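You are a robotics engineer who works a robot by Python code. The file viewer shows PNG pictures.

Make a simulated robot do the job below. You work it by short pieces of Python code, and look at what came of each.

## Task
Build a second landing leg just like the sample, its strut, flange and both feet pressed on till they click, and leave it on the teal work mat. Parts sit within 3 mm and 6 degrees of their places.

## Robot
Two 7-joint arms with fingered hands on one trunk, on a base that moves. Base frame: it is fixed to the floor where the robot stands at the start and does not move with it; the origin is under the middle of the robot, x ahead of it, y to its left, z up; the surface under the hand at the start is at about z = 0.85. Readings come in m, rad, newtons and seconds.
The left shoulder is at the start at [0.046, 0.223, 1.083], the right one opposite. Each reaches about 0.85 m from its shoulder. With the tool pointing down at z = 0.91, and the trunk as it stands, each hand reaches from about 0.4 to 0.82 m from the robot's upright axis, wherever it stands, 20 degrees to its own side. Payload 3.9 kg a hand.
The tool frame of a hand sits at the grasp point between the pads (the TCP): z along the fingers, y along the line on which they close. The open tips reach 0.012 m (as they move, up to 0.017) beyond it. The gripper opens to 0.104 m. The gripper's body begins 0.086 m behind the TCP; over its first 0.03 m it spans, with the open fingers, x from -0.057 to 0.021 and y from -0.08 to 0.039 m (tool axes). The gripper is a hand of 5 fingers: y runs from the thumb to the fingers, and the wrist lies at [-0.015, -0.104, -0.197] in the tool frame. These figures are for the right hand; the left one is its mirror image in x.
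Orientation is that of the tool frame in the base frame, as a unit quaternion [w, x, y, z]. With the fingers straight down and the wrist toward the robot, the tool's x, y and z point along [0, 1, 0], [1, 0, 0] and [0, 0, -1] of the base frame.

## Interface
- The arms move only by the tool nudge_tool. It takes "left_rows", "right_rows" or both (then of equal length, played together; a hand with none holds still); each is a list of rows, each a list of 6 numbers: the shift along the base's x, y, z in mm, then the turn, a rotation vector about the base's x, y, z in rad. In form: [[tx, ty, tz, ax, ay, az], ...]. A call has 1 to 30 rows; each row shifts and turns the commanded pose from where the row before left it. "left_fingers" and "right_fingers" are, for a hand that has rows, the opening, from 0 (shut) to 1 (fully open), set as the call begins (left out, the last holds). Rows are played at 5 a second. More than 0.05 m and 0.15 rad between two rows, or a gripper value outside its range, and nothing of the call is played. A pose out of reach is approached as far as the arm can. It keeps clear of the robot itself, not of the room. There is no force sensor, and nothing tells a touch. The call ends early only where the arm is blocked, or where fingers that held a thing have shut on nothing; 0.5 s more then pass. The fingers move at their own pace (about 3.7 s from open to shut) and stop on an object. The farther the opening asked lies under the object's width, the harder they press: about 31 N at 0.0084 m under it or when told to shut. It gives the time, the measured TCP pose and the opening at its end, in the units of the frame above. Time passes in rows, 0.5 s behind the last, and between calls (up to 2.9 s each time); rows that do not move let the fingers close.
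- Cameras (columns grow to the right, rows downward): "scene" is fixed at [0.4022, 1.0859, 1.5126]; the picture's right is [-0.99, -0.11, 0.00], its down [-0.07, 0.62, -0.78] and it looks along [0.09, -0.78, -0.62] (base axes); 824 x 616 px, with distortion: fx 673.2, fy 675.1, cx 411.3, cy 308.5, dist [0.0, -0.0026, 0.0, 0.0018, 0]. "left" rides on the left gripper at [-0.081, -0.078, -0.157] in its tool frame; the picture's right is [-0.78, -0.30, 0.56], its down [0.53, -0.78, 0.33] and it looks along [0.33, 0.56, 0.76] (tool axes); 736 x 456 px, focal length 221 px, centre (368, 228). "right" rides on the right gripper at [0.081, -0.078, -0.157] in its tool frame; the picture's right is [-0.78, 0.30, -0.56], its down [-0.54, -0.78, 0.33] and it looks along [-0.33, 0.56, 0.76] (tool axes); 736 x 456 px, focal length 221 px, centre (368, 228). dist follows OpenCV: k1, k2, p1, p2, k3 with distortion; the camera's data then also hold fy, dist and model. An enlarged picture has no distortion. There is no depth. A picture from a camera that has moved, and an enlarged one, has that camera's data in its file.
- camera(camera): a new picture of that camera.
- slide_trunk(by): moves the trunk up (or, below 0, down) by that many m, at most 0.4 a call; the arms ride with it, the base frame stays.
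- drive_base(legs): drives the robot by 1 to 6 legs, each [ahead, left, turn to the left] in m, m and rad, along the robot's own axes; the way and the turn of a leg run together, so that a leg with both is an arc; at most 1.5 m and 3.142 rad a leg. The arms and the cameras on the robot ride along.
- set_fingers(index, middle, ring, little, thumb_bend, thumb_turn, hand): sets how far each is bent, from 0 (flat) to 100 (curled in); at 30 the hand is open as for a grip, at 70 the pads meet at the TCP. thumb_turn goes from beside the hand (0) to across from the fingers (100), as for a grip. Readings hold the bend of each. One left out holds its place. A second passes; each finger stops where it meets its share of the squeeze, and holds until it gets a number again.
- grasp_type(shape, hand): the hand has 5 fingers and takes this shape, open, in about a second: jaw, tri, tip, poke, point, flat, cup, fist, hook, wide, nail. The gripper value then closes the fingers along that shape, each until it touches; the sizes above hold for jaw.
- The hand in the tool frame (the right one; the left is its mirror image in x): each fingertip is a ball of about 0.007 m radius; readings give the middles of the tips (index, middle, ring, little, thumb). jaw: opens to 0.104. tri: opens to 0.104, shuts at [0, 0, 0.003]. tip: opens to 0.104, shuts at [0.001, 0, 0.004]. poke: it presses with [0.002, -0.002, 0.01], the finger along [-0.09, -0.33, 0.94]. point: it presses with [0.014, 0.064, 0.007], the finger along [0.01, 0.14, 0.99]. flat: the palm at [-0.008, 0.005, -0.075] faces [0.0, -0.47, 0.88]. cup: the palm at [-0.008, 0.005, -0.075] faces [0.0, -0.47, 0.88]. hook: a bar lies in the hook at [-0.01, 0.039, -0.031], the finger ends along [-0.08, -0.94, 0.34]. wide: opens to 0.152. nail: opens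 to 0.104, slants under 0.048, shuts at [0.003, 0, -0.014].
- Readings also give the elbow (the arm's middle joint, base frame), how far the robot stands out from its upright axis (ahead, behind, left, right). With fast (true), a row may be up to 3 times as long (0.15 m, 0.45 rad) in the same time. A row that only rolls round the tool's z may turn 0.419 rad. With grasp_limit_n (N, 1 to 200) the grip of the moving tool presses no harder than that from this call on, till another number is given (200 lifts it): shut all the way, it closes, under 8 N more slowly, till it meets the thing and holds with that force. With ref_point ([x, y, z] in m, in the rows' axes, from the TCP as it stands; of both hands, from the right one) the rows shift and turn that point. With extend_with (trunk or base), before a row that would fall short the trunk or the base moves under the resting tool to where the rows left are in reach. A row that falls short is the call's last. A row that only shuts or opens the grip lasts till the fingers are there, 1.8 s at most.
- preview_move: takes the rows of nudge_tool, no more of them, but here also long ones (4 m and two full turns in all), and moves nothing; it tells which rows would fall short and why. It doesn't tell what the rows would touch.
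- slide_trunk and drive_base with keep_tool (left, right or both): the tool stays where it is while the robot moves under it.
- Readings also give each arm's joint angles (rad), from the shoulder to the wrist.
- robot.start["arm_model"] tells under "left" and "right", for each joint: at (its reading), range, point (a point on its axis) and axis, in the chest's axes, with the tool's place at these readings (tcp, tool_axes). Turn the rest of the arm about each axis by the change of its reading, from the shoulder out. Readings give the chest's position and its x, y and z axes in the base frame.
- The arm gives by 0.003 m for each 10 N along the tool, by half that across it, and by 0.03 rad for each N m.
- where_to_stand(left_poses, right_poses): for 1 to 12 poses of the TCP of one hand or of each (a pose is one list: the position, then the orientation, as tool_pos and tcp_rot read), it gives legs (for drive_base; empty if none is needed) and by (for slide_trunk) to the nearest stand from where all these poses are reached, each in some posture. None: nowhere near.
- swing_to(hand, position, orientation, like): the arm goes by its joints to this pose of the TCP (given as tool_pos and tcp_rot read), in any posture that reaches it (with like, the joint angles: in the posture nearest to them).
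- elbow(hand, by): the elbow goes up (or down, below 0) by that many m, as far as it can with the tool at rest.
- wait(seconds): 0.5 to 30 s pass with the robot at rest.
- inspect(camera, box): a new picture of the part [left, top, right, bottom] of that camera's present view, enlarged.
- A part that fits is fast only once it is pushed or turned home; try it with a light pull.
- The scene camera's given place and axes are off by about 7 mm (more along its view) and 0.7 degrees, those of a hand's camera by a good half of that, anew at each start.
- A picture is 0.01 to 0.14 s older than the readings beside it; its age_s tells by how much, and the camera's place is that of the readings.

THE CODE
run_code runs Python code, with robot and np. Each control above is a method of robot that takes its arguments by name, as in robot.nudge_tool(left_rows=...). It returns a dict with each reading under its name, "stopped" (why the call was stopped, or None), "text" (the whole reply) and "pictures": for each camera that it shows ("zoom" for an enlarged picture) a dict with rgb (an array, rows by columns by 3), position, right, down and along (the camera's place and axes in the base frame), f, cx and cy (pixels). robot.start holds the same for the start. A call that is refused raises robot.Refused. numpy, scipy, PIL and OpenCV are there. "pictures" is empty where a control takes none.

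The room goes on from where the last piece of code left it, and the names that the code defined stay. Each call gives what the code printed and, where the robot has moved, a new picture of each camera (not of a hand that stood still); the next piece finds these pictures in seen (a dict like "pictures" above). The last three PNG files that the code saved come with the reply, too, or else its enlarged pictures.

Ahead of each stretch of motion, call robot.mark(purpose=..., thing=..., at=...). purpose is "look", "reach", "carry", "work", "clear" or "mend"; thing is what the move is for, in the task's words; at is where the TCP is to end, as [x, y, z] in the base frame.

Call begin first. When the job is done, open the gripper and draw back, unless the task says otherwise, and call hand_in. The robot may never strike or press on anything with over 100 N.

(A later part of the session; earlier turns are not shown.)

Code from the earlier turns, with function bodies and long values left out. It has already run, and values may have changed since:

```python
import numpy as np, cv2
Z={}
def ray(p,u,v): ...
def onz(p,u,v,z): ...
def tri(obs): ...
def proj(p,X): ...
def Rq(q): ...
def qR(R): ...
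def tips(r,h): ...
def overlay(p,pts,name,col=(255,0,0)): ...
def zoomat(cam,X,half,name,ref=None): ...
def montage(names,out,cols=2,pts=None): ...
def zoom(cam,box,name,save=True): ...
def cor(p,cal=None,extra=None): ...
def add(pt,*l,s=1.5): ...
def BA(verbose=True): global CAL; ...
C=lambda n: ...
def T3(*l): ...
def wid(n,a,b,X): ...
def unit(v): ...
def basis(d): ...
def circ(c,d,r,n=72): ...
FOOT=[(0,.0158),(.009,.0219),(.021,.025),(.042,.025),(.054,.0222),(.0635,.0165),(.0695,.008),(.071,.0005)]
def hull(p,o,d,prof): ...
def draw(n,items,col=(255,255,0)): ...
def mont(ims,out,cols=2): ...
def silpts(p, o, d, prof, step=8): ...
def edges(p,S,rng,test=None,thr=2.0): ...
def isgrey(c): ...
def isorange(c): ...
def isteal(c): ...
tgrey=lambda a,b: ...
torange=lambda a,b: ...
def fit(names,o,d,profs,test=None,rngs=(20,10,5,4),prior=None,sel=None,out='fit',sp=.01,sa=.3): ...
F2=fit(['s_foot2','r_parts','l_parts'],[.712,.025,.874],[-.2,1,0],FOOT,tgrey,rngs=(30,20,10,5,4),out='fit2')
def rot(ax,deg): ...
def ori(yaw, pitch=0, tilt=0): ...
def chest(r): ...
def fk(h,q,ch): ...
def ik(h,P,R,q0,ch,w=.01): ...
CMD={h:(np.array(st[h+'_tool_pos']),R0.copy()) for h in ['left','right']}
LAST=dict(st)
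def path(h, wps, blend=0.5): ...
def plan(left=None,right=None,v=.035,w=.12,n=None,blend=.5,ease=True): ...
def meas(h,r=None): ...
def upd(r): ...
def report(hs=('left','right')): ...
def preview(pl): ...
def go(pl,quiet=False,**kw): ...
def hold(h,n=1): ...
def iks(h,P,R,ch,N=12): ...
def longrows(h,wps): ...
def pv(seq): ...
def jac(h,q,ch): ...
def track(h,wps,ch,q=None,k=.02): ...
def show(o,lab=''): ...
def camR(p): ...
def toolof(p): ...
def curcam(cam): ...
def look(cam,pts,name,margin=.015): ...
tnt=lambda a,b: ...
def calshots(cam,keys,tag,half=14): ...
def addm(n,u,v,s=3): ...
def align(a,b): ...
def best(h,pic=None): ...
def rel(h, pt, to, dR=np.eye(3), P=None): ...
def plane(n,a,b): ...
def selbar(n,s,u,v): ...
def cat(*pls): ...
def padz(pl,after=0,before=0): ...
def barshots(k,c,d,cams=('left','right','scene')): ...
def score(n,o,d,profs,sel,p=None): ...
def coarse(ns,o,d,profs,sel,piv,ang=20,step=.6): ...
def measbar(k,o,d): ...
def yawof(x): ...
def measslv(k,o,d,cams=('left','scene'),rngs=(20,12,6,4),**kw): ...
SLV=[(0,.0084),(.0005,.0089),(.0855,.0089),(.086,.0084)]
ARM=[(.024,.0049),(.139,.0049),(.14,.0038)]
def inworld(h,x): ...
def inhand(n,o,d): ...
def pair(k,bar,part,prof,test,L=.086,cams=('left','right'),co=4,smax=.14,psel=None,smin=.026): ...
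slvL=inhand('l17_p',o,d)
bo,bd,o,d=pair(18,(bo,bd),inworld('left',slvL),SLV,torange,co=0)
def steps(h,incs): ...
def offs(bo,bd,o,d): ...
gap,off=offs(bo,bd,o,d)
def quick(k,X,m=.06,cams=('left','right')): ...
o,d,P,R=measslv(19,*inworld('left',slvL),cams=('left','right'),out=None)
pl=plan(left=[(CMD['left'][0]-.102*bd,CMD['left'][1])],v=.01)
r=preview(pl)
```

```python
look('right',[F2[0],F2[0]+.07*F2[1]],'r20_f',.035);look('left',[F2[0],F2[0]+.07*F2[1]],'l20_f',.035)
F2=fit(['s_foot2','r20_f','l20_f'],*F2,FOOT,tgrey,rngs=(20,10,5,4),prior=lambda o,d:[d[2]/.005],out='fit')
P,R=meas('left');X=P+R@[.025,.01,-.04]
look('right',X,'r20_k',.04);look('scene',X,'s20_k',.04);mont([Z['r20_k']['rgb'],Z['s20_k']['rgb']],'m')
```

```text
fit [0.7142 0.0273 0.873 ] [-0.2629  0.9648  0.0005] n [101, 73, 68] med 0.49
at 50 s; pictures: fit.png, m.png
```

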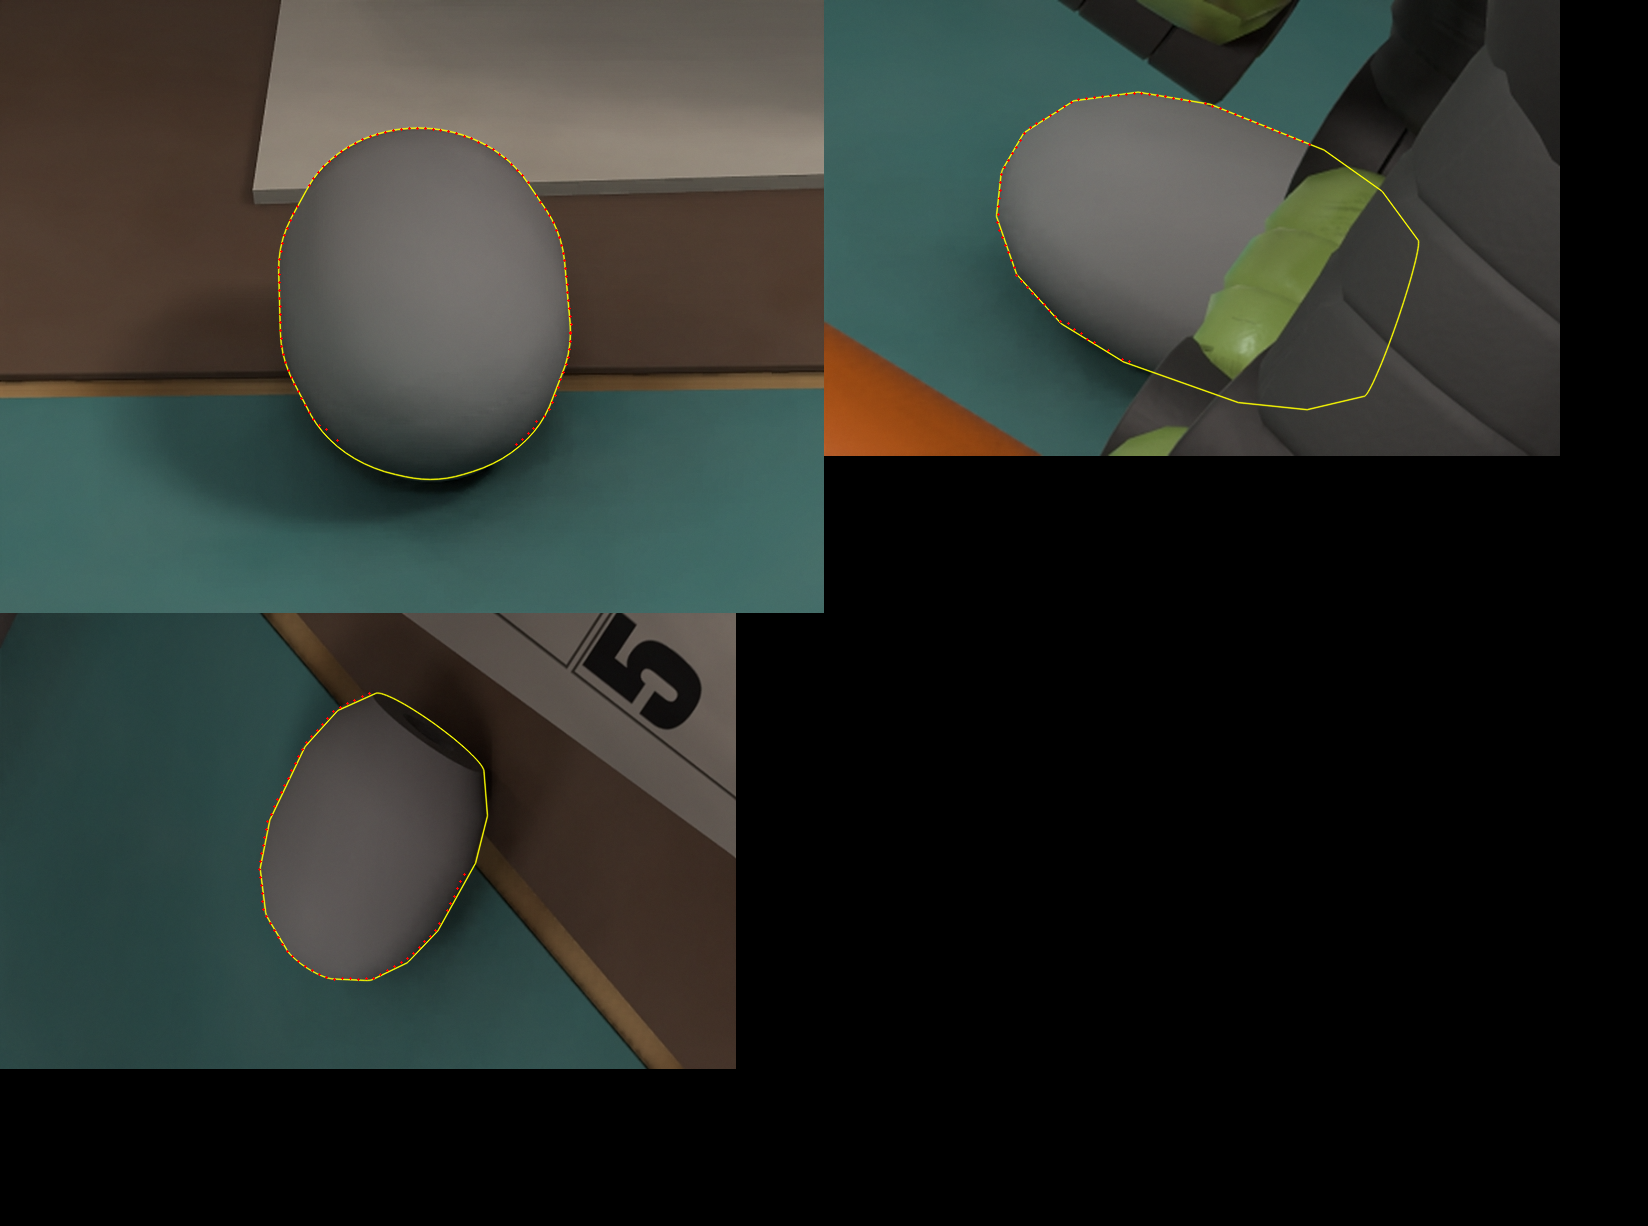

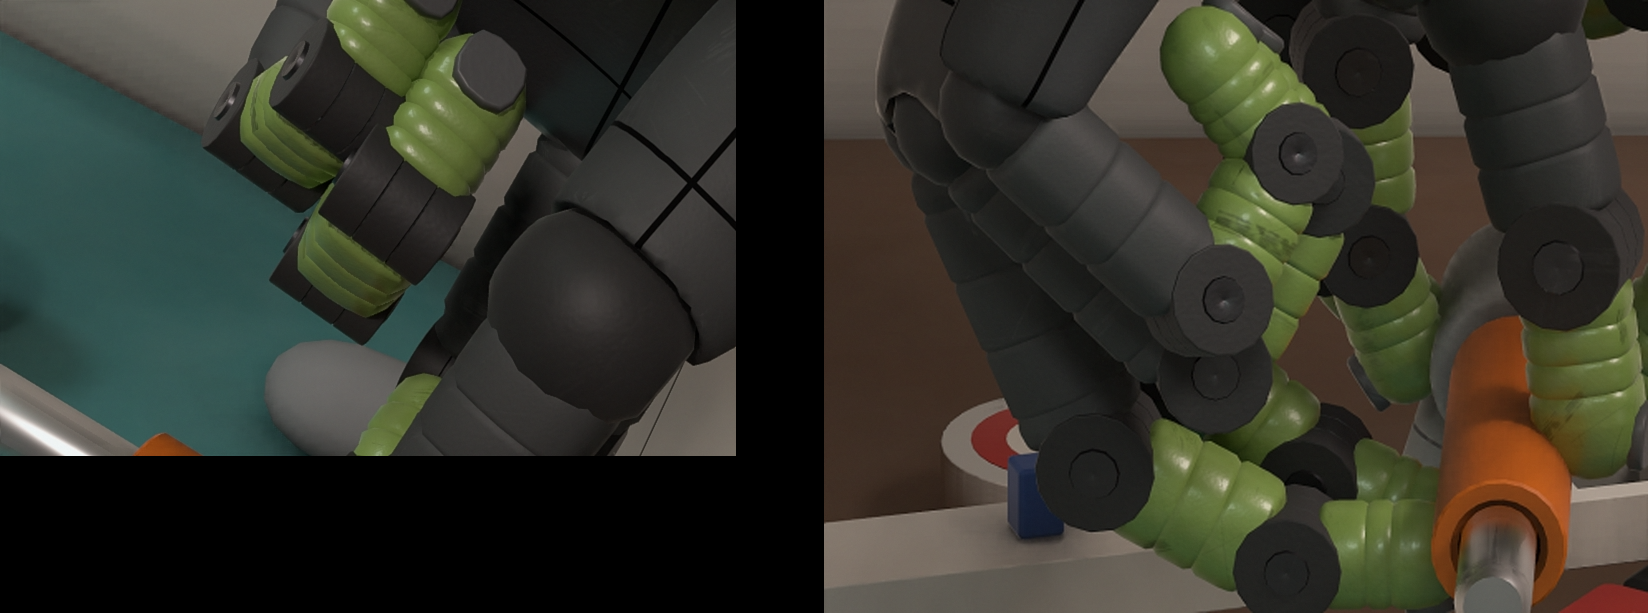

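```python
for nm,uv,x in (('ringPIP',(1216-824,378),.033),('ringDIP',(1325-824,182),.033),('litPIP',(1223-824,300),.046),('litDIP',(1298-824,153),.045),('midPIP',(1094-824,474),.017),('midDIP',(1286-824,573),.017),('thIP',(1557-824,267),.009)):
    oo,dd=ray(C('s20_k'),*uv);oo=R.T@(oo-P);dd=R.T@dd;print(nm,oo+dd*(x-oo[0])/dd[0])
def segd(p,a,b):
    a=np.array(a);b=np.array(b);t=np.clip((p-a)@(b-a)/((b-a)@(b-a)),0,1);return np.linalg.norm(p-a-t*(b-a))
E=([.572,-.040,.856],[.7159,-.0186,1.1131])
y2=yawof(F2[1]);c2=F2[0]+.032*F2[1];c2[2]=.874
for tl in (-5,-10,-14,-18):
  for th in (0,10):
    Rg=ori(y2,th,tl);Pg=c2-Rg@[0,0,.0015];cam=Pg+Rg@[-.085,-.084,-.165]
    o_=track('left',[(Pg+[-.06,.1,.16],Rg),(Pg,Rg)],chest(LAST))[-1]
    print(tl,th,cam,'cam-sign %.3f'%segd(cam,*E),'tip-forearm %.3f'%segd(bo+.14*bd,o_[2],o_[3]),'cam-bar %.3f'%segd(cam,bo-.14*bd,bo+.14*bd),o_[0].round(2),o_[2].round(2),round(o_[1]))
```

```text
ringPIP [ 0.033   0.0159 -0.0356]
ringDIP [ 0.033  -0.0097 -0.0486]
litPIP [ 0.046   0.0073 -0.0455]
litDIP [ 0.045  -0.0106 -0.0555]
midPIP [ 0.017   0.0394 -0.0312]
midDIP [ 0.017   0.0249 -0.0062]
thIP [ 0.009  -0.0258 -0.0189]
-5 0 [ 0.6432 -0.0316  1.0473] cam-sign 0.032 tip-forearm 0.085 cam-bar 0.186 [ 1.4   0.05 -1.57  0.66  0.93 -0.97  1.12] [0.34 0.22 1.12] 0
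-5 10 [ 0.6154 -0.0391  1.0301] cam-sign 0.049 tip-forearm 0.074 cam-bar 0.160 [ 1.36  0.14 -1.59  0.89  0.63 -0.98  1.38] [0.34 0.24 1.11] 0
-10 0 [ 0.6391 -0.0167  1.0527] cam-sign 0.038 tip-forearm 0.098 cam-bar 0.182 [ 1.39  0.12 -1.55  0.74  0.93 -0.92  1.17] [0.34 0.24 1.12] 0
-10 10 [ 0.6104 -0.0246  1.0354] cam-sign 0.054 tip-forearm 0.085 cam-bar 0.156 [ 1.34  0.19 -1.56  0.95  0.61 -0.92  1.42] [0.33 0.26 1.11] 0
-14 0 [ 0.6358 -0.0046  1.0561] cam-sign 0.047 tip-forearm 0.107 cam-bar 0.180 [ 1.37  0.17 -1.53  0.8   0.93 -0.88  1.2 ] [0.34 0.25 1.11] 0
-14 10 [ 0.6065 -0.0126  1.0388] cam-sign 0.061 tip-forearm 0.094 cam-bar 0.152 [ 1.32  0.23 -1.54  0.98  0.6  -0.87  1.44] [0.33 0.27 1.1 ] 0
-18 0 [0.6325 0.0078 1.0586] cam-sign 0.057 tip-forearm 0.116 cam-bar 0.177 [ 1.35  0.21 -1.51  0.84  0.93 -0.83  1.22] [0.34 0.27 1.11] 0
-18 10 [ 0.6028 -0.0003  1.0412] cam-sign 0.069 tip-forearm 0.103 cam-bar 0.149 [ 1.3   0.27 -1.51  1.02  0.59 -0.81  1.47] [0.33 0.29 1.09] 0
at 50 s; pictures: none, as the robot has not moved
```

```python
Rg=ori(y2,8,-15);Pg=c2-Rg@[0,0,.0015]
PL,RL=CMD['left'];w1=PL-.03*RL[:,2]+.015*bd;w2=w1+.11*bd+[.02,0,0]
robot.mark(purpose='clear',thing='sleeve',at=w1.tolist())
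go(padz(plan(left=[(w1,RL)],n=3,ease=False),before=2),left_fingers=.72,grasp_limit_n=200,quiet=True)
robot.mark(purpose='reach',thing='foot',at=Pg.tolist())
pl=plan(left=[(w2,RL),([.63,.125,1.03],ori(12,-5,-13)),(Pg-.05*Rg[:,2],Rg)],v=.03,w=.1)
r=preview(pl)
if 'every row' in r['text']:
    go(pl)
    look('left',[F2[0],F2[0]+.07*F2[1]],'l21_f',.035);look('right',[F2[0],F2[0]+.07*F2[1]],'r21_f',.035)
    F2=fit(['l21_f','s_foot2'],*F2,FOOT,tgrey,rngs=(20,10,5,4),prior=lambda o,d:[d[2]/.005],out='fit');print(inhand('l21_f',F2[0]+.032*F2[1],F2[1]))
```

```text
16 rows: every row is in reach
left fingertips at the last pose, as now bent (base frame): [[0.741, 0.072, 0.928], [0.737, 0.088, 0.923], [0.673, 0.104, 0.969], [0.669, 0.115, 0.971], [0.654, 0.058, 0.914]]
t 56.0 stopped None
left [0.6983 0.0678 0.9225] err mm [ 2.7 -1.5 -0.8] deg [0.28 0.15 0.02] w 0.074 bend [41.0, 42.0, 95.0, 96.0, 42.0, 99.0] q [ 1.55  0.29 -1.81  1.1   0.87 -0.85  1.53] elb [0.34 0.3  1.17]
fit [0.7145 0.0281 0.8737] [-0.2736  0.9619  0.0006] n [120, 99] med 0.64
(array([ 0.0016, -0.0015,  0.0515]), array([ 0.9661, -0.0099, -0.2579]))
at 56 s; pictures: scene, left, fit.png
```

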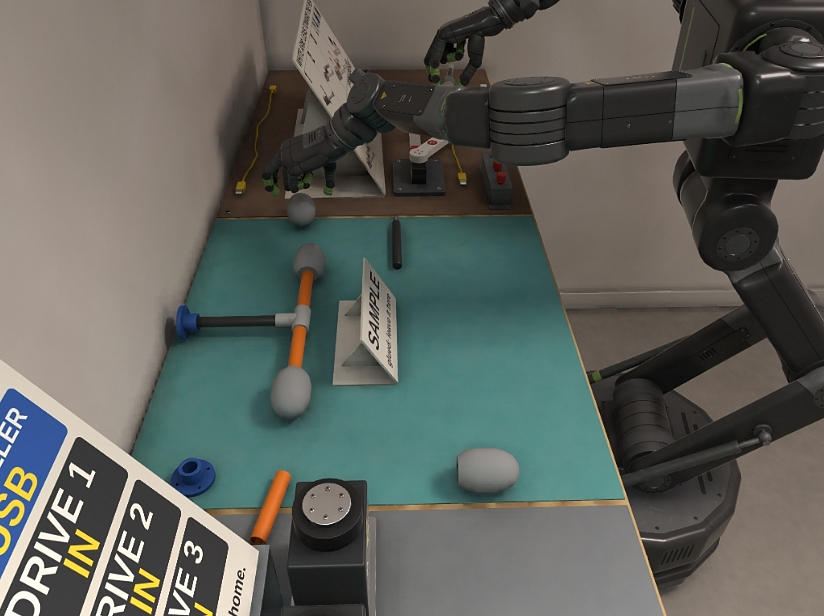

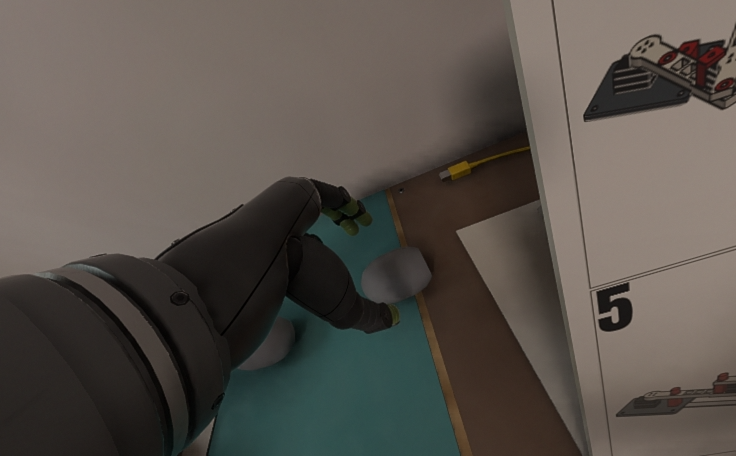

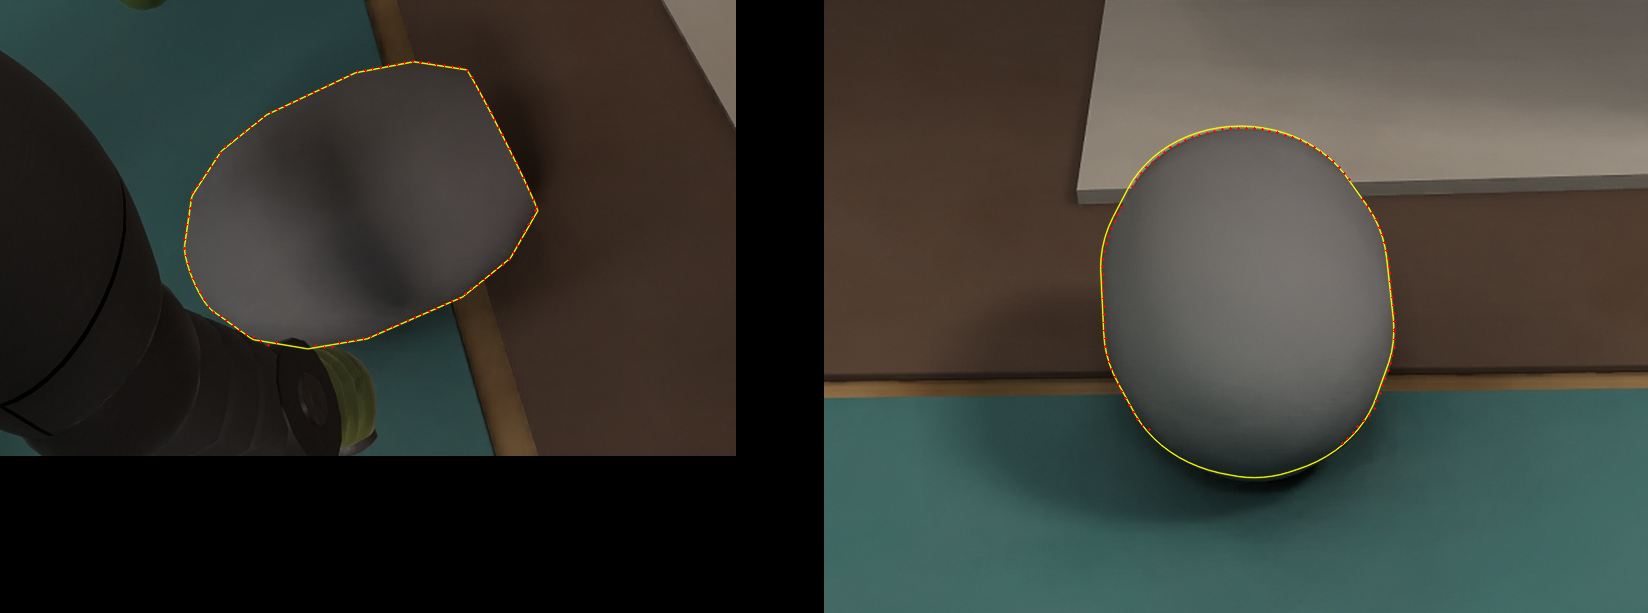

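```python
c2=F2[0]+.032*F2[1];Pg=c2-Rg@[0,0,.0005]
pl=plan(left=[(Pg-[.001,-.0005,0],Rg)],v=.014);r=preview(pl)
if 'every row' in r['text']:
    go(pl);go(hold('left',1),left_fingers=.33);print([LAST['left_fingertips'][k] for k in (0,1,4)])
    look('left',[F2[0],F2[0]+.07*F2[1]],'l22_f',.035);look('right',[F2[0],F2[0]+.07*F2[1]],'r22_f',.035);look('scene',[F2[0],F2[0]+.07*F2[1]],'s22_f',.035)
    o,d=fit(['l22_f','r22_f','s22_f'],*F2,FOOT,tgrey,rngs=(20,10,5,4),out='fit');print(inhand('l22_f',o+.032*d,d));ftL=inhand('l22_f',o,d)
```

```text
6 rows: every row is in reach
left fingertips at the last pose, as now bent (base frame): [[0.75, 0.062, 0.879], [0.746, 0.078, 0.874], [0.682, 0.094, 0.92], [0.678, 0.105, 0.922], [0.663, 0.048, 0.865]]
t 57.6 stopped None
left [0.7049 0.0597 0.8744] err mm [0.2 0.2 0.2] deg [0.26 0.16 0.11] w 0.074 bend [41.0, 42.0, 95.0, 96.0, 42.0, 99.0] q [ 1.46  0.21 -1.83  0.96  0.83 -0.76  1.55] elb [0.34 0.27 1.14]
t 59.2 stopped None
left [0.7048 0.0597 0.8746] err mm [0.1 0.2 0.4] deg [0.1  0.14 0.1 ] w 0.0364 bend [54.0, 55.0, 99.0, 100.0, 55.0, 100.0] q [ 1.46  0.21 -1.83  0.96  0.83 -0.76  1.55] elb [0.34 0.27 1.14]
[[-0.009, 0.0272, 0.0033], [0.0081, 0.0265, 0.004], [0.0001, -0.0288, 0.0032]]
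fit [0.7148 0.0281 0.8732] [-0.3265  0.9418  0.0804] n [43, 49, 37] med 0.94
(array([-0.0004, -0.0016, -0.0012]), array([ 0.9385, -0.0543, -0.341 ]))
at 59 s; pictures: scene, left, fit.png
```

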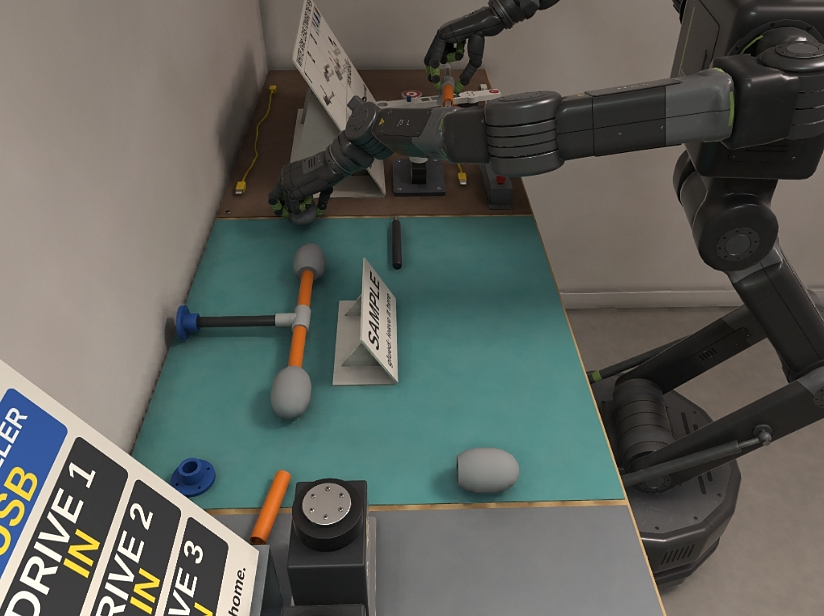

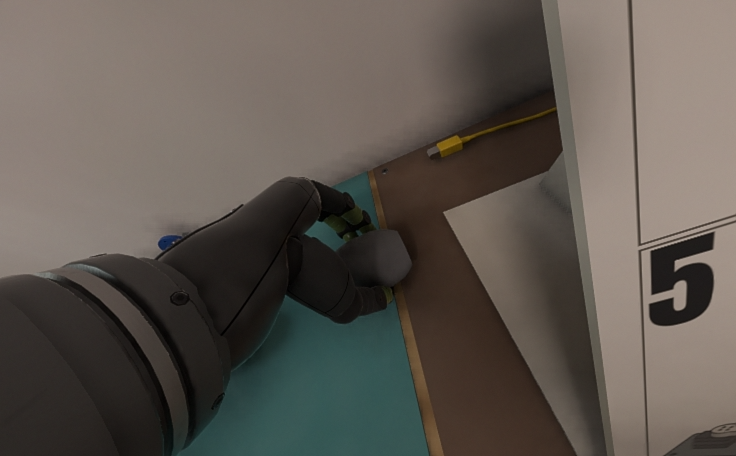

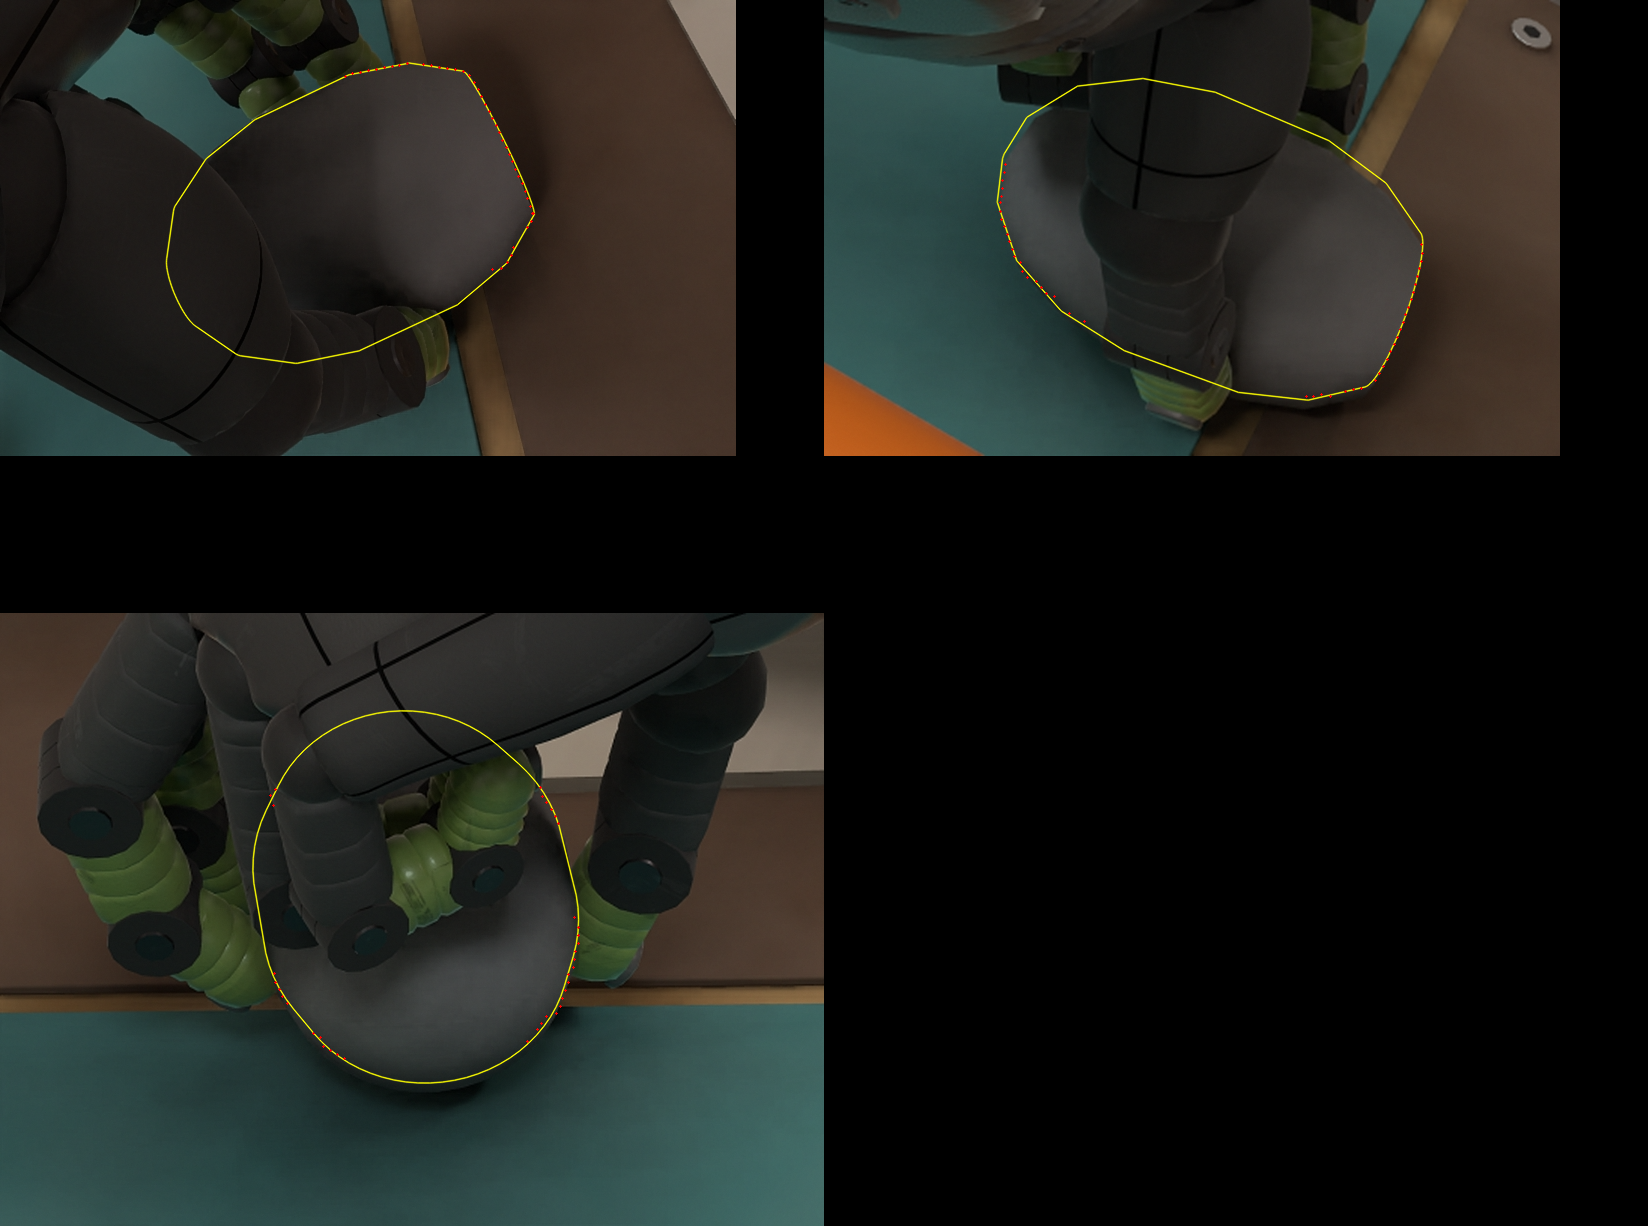

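```python
o,d=fit(['l22_f','r22_f','s22_f'],*F2,FOOT,None,rngs=(10,6,4,3),out=None);ftL=inhand('l22_f',o,d);print(ftL)
barR=(np.array([-.0003,-.001,-.002]),unit([1,-.0115,.0096]))
bo,bd=inworld('right',barR)
RLi=rot([1,0,0],8)@ori(2,-30,-15);RLi=align(RLi@ftL[1],bd)@RLi
Pi=bo+(.14+.016)*bd-RLi@ftL[0]
robot.mark(purpose='carry',thing='foot',at=(Pi-.045*bd).tolist())
PL,RL=CMD['left']
pl=plan(left=[(PL-.06*RL[:,2],RL),([.57,.15,1.04],ori(10,-12,-18)),(Pi+.04*bd,RLi),(Pi,RLi)],v=.028,w=.1)
r=preview(pl)
if 'every row' in r['text']:
    go(pl);print([LAST['left_fingertips'][k] for k in (0,1,4)],LAST['right_gripper_width'])
    bo,bd=inworld('right',barR);o,d=inworld('left',ftL)
    for cam in('left','right'): look(cam,[bo+.12*bd,o+.06*d],cam[0]+'23_p',.03);look(cam,[bo+.02*bd,bo+.15*bd],cam[0]+'23_b',.015)
    mont([draw(n,[(bo,bd,ARM),(o,d,FOOT)]) for n in('l23_p','r23_p','l23_b','r23_b')],'m')
```

```text
fit [0.7161 0.0281 0.8718] [-0.3384  0.9385  0.0688] n [57, 81, 76] med 0.84
(array([-0.0304,  0.0012,  0.0112]), array([ 0.941 , -0.0681, -0.3316]))
16 rows: every row is in reach
left fingertips at the last pose, as now bent (base frame): [[0.474, 0.09, 1.066], [0.471, 0.108, 1.063], [0.471, 0.138, 1.131], [0.471, 0.151, 1.134], [0.425, 0.098, 1.093]]
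t 62.9 stopped None
left [0.4502 0.1004 1.0819] err mm [-0.6  1.6  0.7] deg [ 0.1  -0.08 -0.28] w 0.0393 bend [55.0, 56.0, 100.0, 100.0, 55.0, 100.0] q [ 1.9   0.66 -1.64  1.69  1.78 -1.43  1.2 ] elb [0.28 0.41 1.27]
[[-0.009, 0.0272, 0.0033], [0.0075, 0.0262, 0.0037], [-0.0001, -0.03, 0.003]] 0.0166
at 63 s; pictures: scene, left, m.png
```

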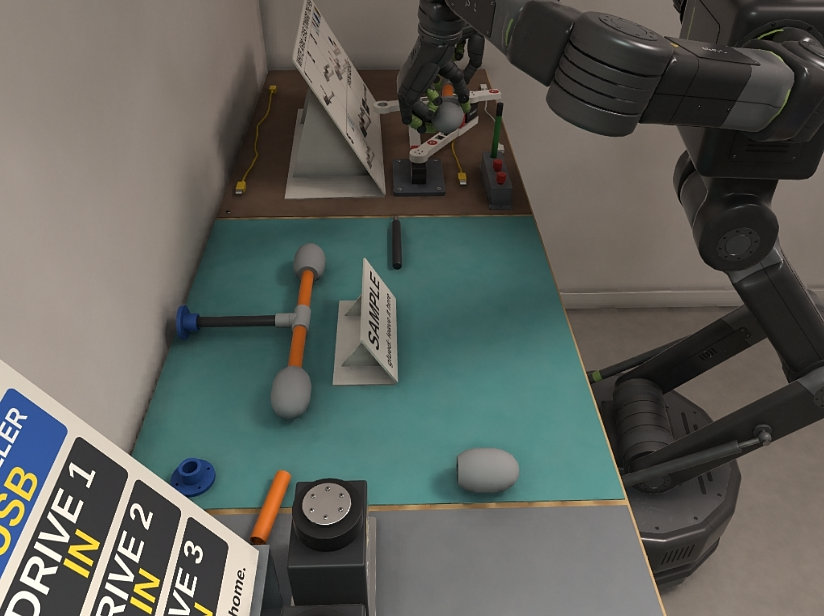

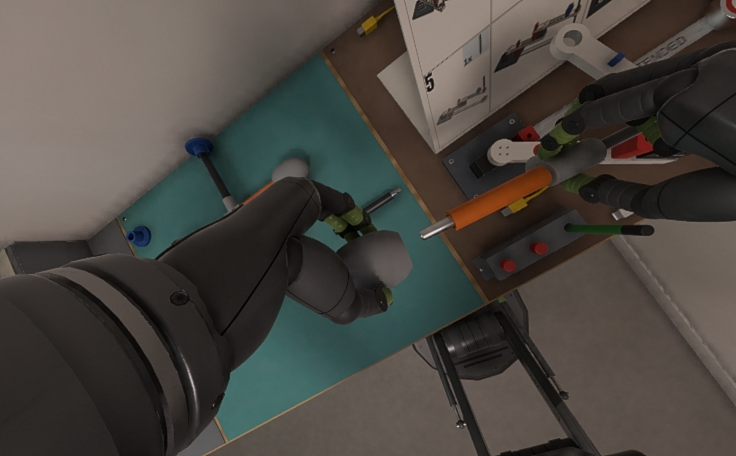

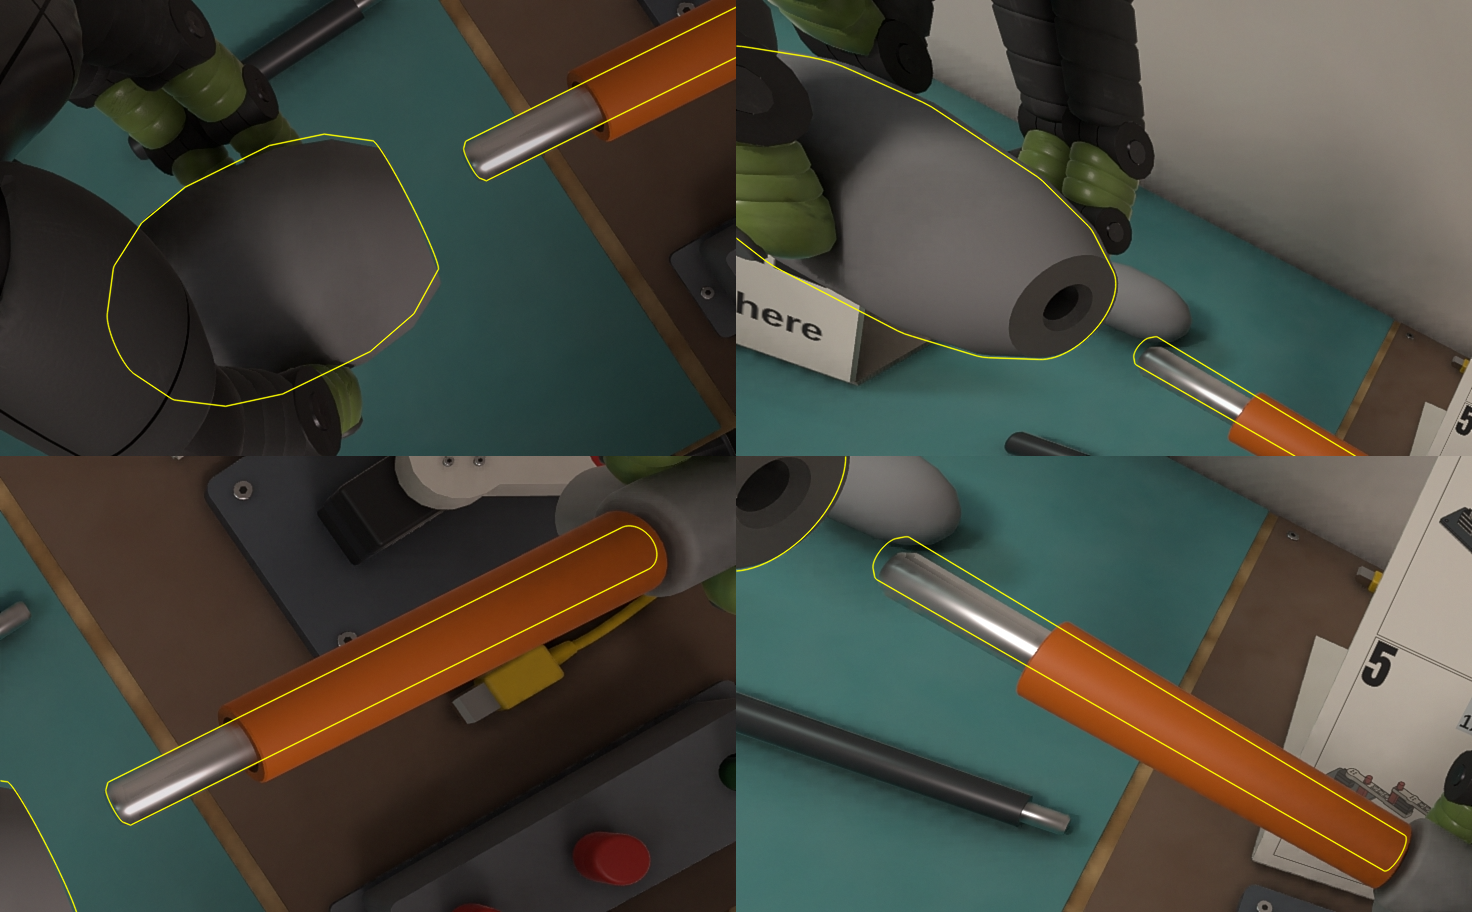

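```python
ARM2=[[(.024,.0089),(.107,.0089)],[(.112,.0049),(.139,.0049),(.14,.0038)]]
FOOT2=[FOOT,[(-.00002,.0158),(-.00001,.0158)],[(-.00002,.0074),(-.00001,.0074)]]
def pairf(k,bar,part,cams=('left','right'),sc=False,rb=(16,10,6,4,3),smin=.028):
    bo,bd=bar;o,d=part;ns=[];nb=[]
    for cam in cams:
        n='%s%s_p'%(cam[0],k);look(cam,[bo+.125*bd,o+.05*d],n,.03);ns.append(n)
        n='%s%s_b'%(cam[0],k);look(cam,[bo+.02*bd,bo+.15*bd],n,.015);nb.append(n)
    bo,bd=fit(nb+ns,bo,bd,ARM2,None,rngs=rb,sel=lambda n,s,u,v:smin<s<.104 or s>.114,out='fitb')
    if sc: look('scene',[o,o+.07*d],'s%s_p'%k,.035);ns=ns+['s%s_p'%k]
    def sel(n,s,u,v):
        facing=(C(n)['position']-o)@d<-.02
        if s<-5e-6: return facing
        return s<.04 if n[0]=='l' else (s<.055 if n[0]=='r' else True)
    Cc={n:(C(n)['position']-o)@d<-.02 for n in ns}
    sel=lambda n,s,u,v:Cc[n] if s<-5e-6 else (s<.04 if n[0]=='l' else (s<.055 if n[0]=='r' else True))
    o,d=fit(ns,o,d,FOOT2,None,rngs=(14,10,6,4,3),out='fitp',sel=sel)
    gap,off=offs(bo,bd,o,d)
    print('gap %.1f'%(gap*1000),'offset',(off*1000).round(2),'angle',np.degrees(np.cross(d,bd)).round(2))
    print('bar in R',*inhand('r%s_b'%k,bo,bd),'part in L',*inhand('l%s_p'%k,o,d))
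    return bo,bd,o,d
bo,bd,o,d=pairf(23,inworld('right',barR),inworld('left',ftL))
ftL=inhand('l23_p',o,d)
```

```text
fit [ 0.4592 -0.0887  1.056 ] [-0.0481  0.9916  0.1197] n [133, 133, 58, 41] med 0.49
fit [0.4485 0.0667 1.0808] [0.0053 0.9955 0.0943] n [39, 176] med 0.46
gap 17.3 offset [-4.03 -0.59  6.44] angle [ 1.47 -0.3   3.05]
bar in R [-0.0011 -0.0017 -0.0023] [ 0.9997 -0.0187  0.0143] part in L [-0.032  -0.0012  0.0105] [ 0.9437 -0.0099 -0.3308]
at 63 s; pictures: fitb.png, fitp.png
```

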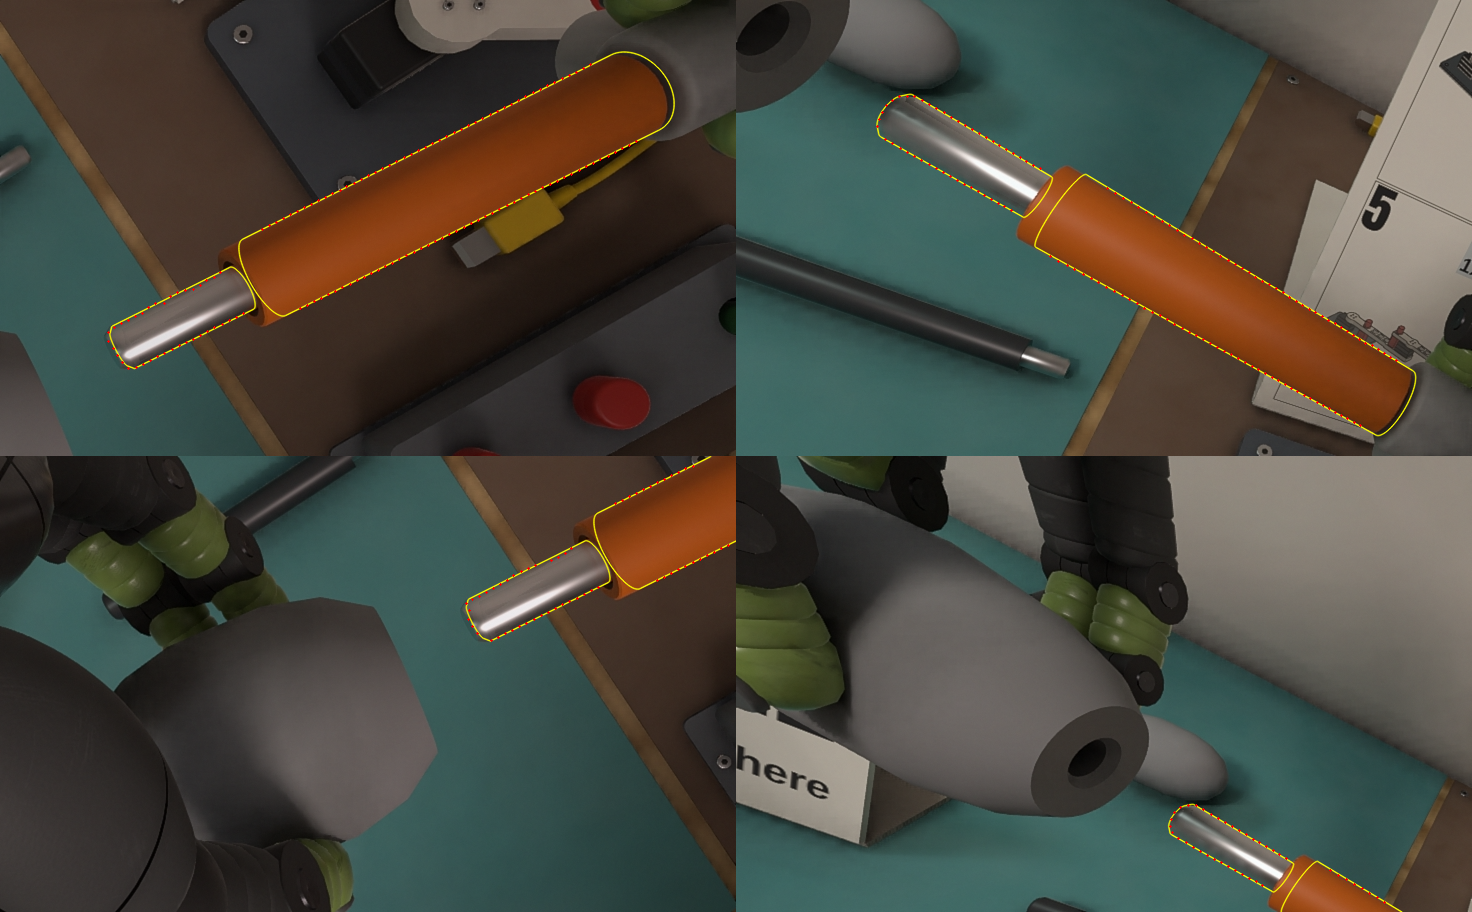

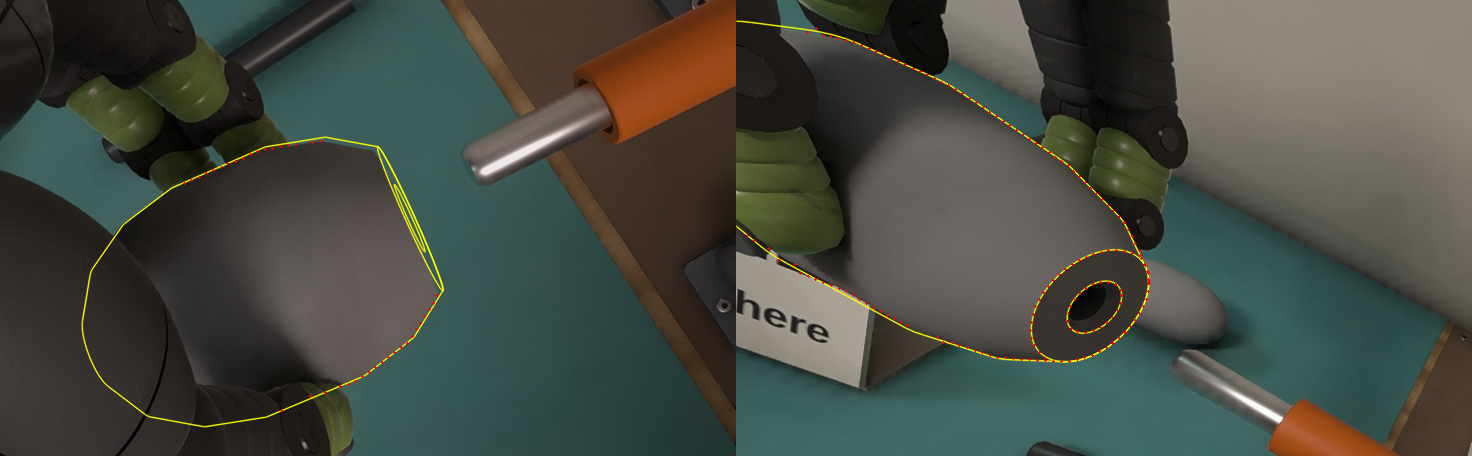

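```python
go(plan(left=[rel('left',o,bo+.1435*bd,align(d,bd))],n=4))
bo,bd,o,d=pairf(24,(bo,bd),inworld('left',ftL))
```

```text
t 64.2 stopped None
left [0.4543 0.0853 1.075 ] err mm [ 1.5 -0.3  0.6] deg [-0.13  0.02  0.09] w 0.0393 bend [54.0, 56.0, 100.0, 100.0, 55.0, 100.0] q [ 1.9   0.61 -1.65  1.68  1.75 -1.43  1.29] elb [0.28 0.39 1.27]
fit [ 0.4597 -0.0888  1.0553] [-0.0503  0.9911  0.1233] n [130, 136, 70, 47] med 0.43
fit [0.4541 0.0524 1.0725] [-0.0493  0.9917  0.1189] n [75, 174] med 0.47
gap 2.3 offset [ 1.51  0.11 -0.31] angle [0.25 0.01 0.06]
bar in R [-0.0012 -0.0014 -0.0017] [ 0.9997 -0.0203  0.0103] part in L [-0.0311 -0.0019  0.0091] [ 0.9433 -0.0102 -0.3317]
at 64 s; pictures: scene, left, fitb.png, fitp.png
```

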